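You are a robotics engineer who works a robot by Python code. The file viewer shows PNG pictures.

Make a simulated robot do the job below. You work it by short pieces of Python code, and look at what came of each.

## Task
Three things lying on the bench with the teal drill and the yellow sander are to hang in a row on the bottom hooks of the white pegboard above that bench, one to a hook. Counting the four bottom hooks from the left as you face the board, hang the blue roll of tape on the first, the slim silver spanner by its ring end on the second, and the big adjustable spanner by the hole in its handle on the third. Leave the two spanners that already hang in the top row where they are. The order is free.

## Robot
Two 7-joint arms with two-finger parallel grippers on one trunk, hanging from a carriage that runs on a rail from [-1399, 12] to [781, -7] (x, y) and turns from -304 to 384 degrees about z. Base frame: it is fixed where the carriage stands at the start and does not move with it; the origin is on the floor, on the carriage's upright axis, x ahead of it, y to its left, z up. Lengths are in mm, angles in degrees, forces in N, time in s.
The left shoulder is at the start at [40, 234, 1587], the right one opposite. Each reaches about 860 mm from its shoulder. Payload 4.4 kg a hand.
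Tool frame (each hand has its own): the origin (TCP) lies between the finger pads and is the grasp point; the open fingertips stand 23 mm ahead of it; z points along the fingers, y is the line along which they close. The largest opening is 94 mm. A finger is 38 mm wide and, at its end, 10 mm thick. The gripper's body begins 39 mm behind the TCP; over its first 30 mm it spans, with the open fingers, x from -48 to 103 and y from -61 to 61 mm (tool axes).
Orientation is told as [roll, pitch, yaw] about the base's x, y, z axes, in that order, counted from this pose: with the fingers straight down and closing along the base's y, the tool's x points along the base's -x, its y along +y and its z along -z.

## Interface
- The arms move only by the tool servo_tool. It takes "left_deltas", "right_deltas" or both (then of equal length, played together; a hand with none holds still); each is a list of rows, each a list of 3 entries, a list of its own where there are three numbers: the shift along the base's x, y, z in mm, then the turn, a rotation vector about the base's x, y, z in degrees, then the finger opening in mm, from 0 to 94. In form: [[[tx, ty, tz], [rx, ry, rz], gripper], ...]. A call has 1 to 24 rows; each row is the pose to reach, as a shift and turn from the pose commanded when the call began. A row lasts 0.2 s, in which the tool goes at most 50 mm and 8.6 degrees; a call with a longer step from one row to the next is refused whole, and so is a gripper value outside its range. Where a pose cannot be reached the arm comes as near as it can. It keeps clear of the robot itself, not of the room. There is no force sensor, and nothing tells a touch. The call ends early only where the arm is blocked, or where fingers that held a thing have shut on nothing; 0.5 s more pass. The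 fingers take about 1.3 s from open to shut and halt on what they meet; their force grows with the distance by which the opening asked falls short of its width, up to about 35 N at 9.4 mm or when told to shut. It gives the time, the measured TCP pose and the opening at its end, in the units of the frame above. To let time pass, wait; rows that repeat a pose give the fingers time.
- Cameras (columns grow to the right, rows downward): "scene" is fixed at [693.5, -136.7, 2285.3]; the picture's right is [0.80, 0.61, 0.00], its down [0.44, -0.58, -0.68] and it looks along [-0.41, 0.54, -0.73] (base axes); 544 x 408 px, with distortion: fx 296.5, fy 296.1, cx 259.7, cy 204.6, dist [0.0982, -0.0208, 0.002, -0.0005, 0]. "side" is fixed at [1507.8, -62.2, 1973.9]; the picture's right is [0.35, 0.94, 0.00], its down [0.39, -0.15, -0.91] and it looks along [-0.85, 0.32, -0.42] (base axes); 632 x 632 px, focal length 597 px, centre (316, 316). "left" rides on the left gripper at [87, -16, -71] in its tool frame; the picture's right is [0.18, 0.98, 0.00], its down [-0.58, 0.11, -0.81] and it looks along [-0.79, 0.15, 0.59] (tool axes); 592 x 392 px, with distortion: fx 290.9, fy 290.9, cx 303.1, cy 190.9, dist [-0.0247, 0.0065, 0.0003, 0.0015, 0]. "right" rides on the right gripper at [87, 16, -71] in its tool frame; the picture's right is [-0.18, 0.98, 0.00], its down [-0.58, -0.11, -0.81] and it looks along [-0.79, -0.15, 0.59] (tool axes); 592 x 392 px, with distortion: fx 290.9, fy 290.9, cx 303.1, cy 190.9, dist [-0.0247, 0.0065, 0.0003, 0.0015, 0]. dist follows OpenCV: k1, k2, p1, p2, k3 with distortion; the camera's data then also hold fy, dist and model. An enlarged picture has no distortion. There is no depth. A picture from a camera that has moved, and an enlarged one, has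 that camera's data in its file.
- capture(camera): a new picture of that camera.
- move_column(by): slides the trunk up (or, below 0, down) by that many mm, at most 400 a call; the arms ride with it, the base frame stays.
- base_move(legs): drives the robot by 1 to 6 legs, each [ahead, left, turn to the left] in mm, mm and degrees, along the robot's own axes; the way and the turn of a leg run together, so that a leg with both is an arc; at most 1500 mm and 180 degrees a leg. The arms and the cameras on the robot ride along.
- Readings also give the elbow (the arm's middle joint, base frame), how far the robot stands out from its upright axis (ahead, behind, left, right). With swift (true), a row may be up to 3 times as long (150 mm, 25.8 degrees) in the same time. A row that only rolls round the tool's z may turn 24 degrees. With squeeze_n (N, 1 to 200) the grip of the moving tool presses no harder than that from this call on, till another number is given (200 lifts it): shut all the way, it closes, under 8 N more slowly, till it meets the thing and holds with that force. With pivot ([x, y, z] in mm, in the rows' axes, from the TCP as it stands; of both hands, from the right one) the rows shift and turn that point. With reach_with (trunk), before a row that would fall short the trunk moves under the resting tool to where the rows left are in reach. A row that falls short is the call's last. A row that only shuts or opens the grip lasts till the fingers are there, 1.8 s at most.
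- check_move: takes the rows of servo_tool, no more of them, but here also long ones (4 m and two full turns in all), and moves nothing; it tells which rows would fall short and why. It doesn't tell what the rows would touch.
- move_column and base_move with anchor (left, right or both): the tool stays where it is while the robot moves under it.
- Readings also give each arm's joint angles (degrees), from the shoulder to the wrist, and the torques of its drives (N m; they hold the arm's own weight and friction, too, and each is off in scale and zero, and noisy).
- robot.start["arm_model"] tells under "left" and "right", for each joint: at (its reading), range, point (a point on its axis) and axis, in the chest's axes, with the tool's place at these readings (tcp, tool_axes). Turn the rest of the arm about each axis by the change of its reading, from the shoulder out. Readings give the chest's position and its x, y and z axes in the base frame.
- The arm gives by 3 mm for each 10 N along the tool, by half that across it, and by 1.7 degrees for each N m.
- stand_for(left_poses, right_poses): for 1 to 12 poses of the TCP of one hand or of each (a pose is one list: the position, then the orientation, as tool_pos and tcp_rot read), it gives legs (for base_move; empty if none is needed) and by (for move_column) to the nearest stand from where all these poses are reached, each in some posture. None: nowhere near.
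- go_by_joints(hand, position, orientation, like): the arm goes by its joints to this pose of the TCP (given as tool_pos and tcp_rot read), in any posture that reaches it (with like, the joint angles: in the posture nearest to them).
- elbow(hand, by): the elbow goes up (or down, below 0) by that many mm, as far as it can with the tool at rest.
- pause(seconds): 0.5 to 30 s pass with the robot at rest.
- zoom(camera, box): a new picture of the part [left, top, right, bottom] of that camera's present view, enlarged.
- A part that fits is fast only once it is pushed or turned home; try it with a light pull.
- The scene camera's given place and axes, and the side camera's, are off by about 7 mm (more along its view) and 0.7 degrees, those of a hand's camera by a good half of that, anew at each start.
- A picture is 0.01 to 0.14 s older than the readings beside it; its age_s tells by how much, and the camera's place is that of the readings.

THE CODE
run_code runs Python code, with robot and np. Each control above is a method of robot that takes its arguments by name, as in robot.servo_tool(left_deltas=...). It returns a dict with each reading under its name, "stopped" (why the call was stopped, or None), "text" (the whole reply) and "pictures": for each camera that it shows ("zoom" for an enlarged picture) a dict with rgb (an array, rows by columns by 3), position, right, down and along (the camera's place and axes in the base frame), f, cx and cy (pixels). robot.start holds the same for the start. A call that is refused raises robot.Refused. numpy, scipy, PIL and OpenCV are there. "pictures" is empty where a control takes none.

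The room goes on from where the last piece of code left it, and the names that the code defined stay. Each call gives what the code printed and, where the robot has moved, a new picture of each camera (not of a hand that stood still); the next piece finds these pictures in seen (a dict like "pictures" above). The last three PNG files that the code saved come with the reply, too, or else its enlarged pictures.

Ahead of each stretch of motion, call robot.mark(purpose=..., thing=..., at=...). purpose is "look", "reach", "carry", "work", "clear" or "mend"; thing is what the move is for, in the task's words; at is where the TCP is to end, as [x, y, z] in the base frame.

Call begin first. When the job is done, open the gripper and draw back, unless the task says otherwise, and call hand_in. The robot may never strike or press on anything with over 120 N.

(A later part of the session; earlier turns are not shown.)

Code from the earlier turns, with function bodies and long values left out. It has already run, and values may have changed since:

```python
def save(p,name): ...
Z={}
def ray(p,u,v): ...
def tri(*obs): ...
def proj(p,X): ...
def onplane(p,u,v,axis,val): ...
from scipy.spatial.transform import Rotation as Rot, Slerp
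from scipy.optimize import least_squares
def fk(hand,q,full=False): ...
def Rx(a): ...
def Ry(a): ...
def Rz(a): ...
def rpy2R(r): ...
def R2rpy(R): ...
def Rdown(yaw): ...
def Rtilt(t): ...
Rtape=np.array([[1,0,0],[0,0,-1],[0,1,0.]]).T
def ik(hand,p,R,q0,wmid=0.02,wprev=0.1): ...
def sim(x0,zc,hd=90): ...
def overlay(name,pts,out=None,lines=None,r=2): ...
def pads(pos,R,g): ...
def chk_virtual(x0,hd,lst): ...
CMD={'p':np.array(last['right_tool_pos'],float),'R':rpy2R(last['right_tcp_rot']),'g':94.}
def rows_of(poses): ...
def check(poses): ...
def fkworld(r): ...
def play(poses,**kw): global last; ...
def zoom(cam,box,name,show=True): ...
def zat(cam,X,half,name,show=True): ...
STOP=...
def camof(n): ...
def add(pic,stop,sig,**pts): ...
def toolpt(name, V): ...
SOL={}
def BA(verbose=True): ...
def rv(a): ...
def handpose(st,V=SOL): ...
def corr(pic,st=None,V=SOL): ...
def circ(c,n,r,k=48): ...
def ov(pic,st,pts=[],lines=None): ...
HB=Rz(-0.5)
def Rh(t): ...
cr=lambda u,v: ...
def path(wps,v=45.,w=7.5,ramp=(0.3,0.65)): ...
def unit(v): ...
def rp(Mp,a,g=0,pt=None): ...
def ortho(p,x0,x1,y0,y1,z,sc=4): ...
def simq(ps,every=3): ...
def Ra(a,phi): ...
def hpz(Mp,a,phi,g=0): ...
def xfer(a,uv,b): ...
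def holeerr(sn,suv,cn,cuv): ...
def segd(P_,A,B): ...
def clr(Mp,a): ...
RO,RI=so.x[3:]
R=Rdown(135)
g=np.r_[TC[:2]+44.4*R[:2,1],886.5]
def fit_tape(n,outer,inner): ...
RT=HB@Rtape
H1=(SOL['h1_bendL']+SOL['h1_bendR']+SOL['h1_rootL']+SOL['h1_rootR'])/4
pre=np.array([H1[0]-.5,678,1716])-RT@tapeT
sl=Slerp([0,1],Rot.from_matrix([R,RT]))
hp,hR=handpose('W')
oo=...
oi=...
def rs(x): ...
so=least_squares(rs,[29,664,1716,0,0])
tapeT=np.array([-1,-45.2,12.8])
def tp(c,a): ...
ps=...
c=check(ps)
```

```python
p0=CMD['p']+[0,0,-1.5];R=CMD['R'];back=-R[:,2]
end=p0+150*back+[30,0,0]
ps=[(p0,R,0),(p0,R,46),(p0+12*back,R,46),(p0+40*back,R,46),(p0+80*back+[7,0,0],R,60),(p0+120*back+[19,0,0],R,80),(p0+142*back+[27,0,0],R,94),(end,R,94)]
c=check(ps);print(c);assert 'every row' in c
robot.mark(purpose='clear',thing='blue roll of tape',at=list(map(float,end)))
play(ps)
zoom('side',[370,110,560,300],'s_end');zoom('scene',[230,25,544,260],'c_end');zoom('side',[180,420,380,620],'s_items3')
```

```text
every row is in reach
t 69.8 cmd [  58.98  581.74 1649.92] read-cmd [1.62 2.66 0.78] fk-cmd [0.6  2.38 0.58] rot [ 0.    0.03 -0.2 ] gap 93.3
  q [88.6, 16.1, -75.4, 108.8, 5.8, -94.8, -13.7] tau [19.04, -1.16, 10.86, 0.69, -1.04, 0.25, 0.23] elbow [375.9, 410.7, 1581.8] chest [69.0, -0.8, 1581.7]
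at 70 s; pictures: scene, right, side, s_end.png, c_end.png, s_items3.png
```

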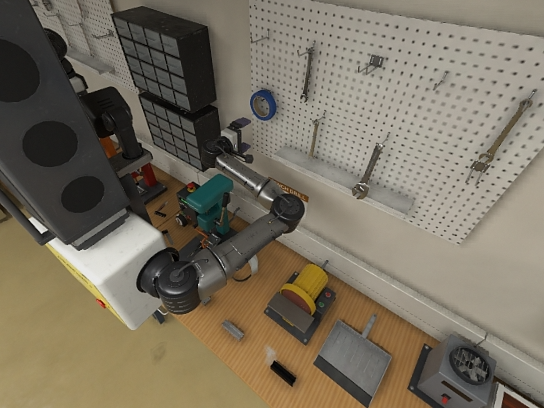

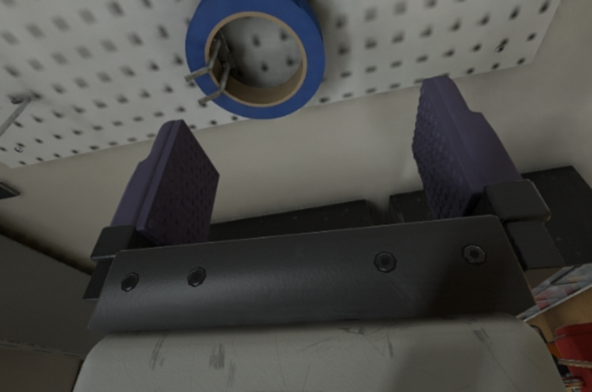

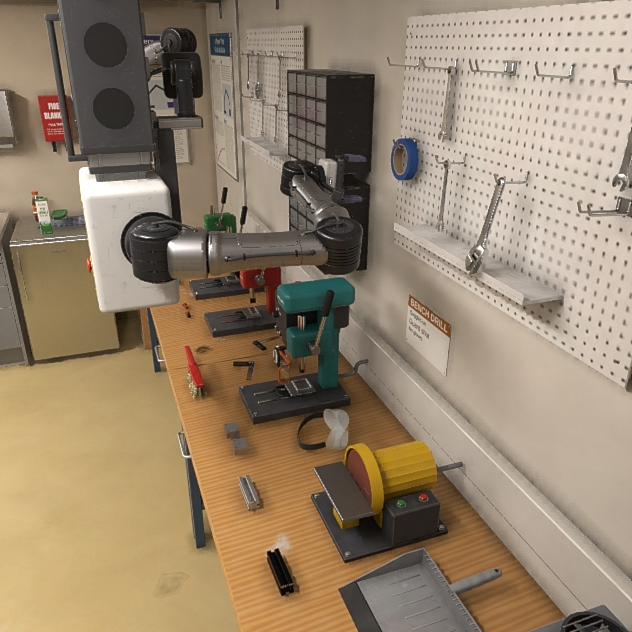

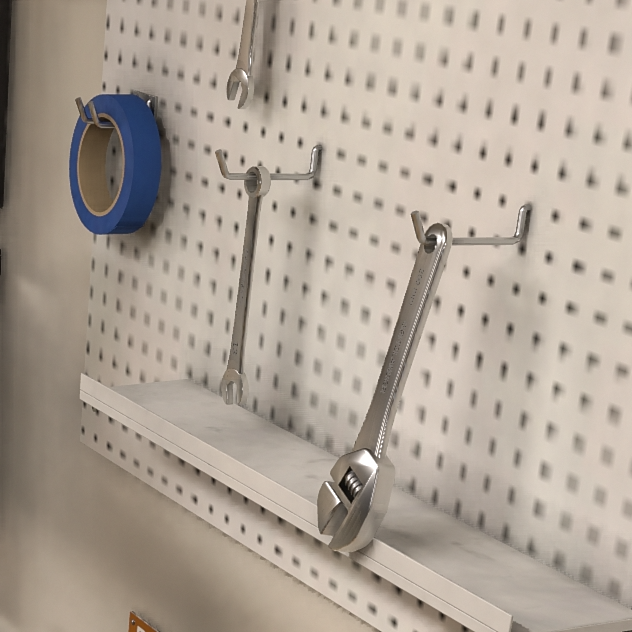

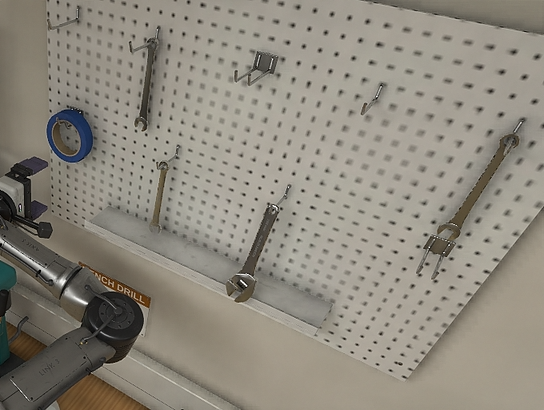

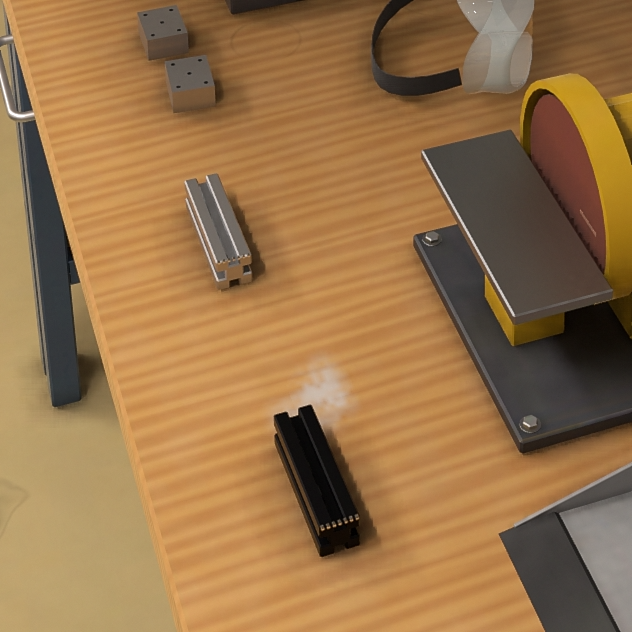

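Request:
hand_in()

```text
Handed in.
```

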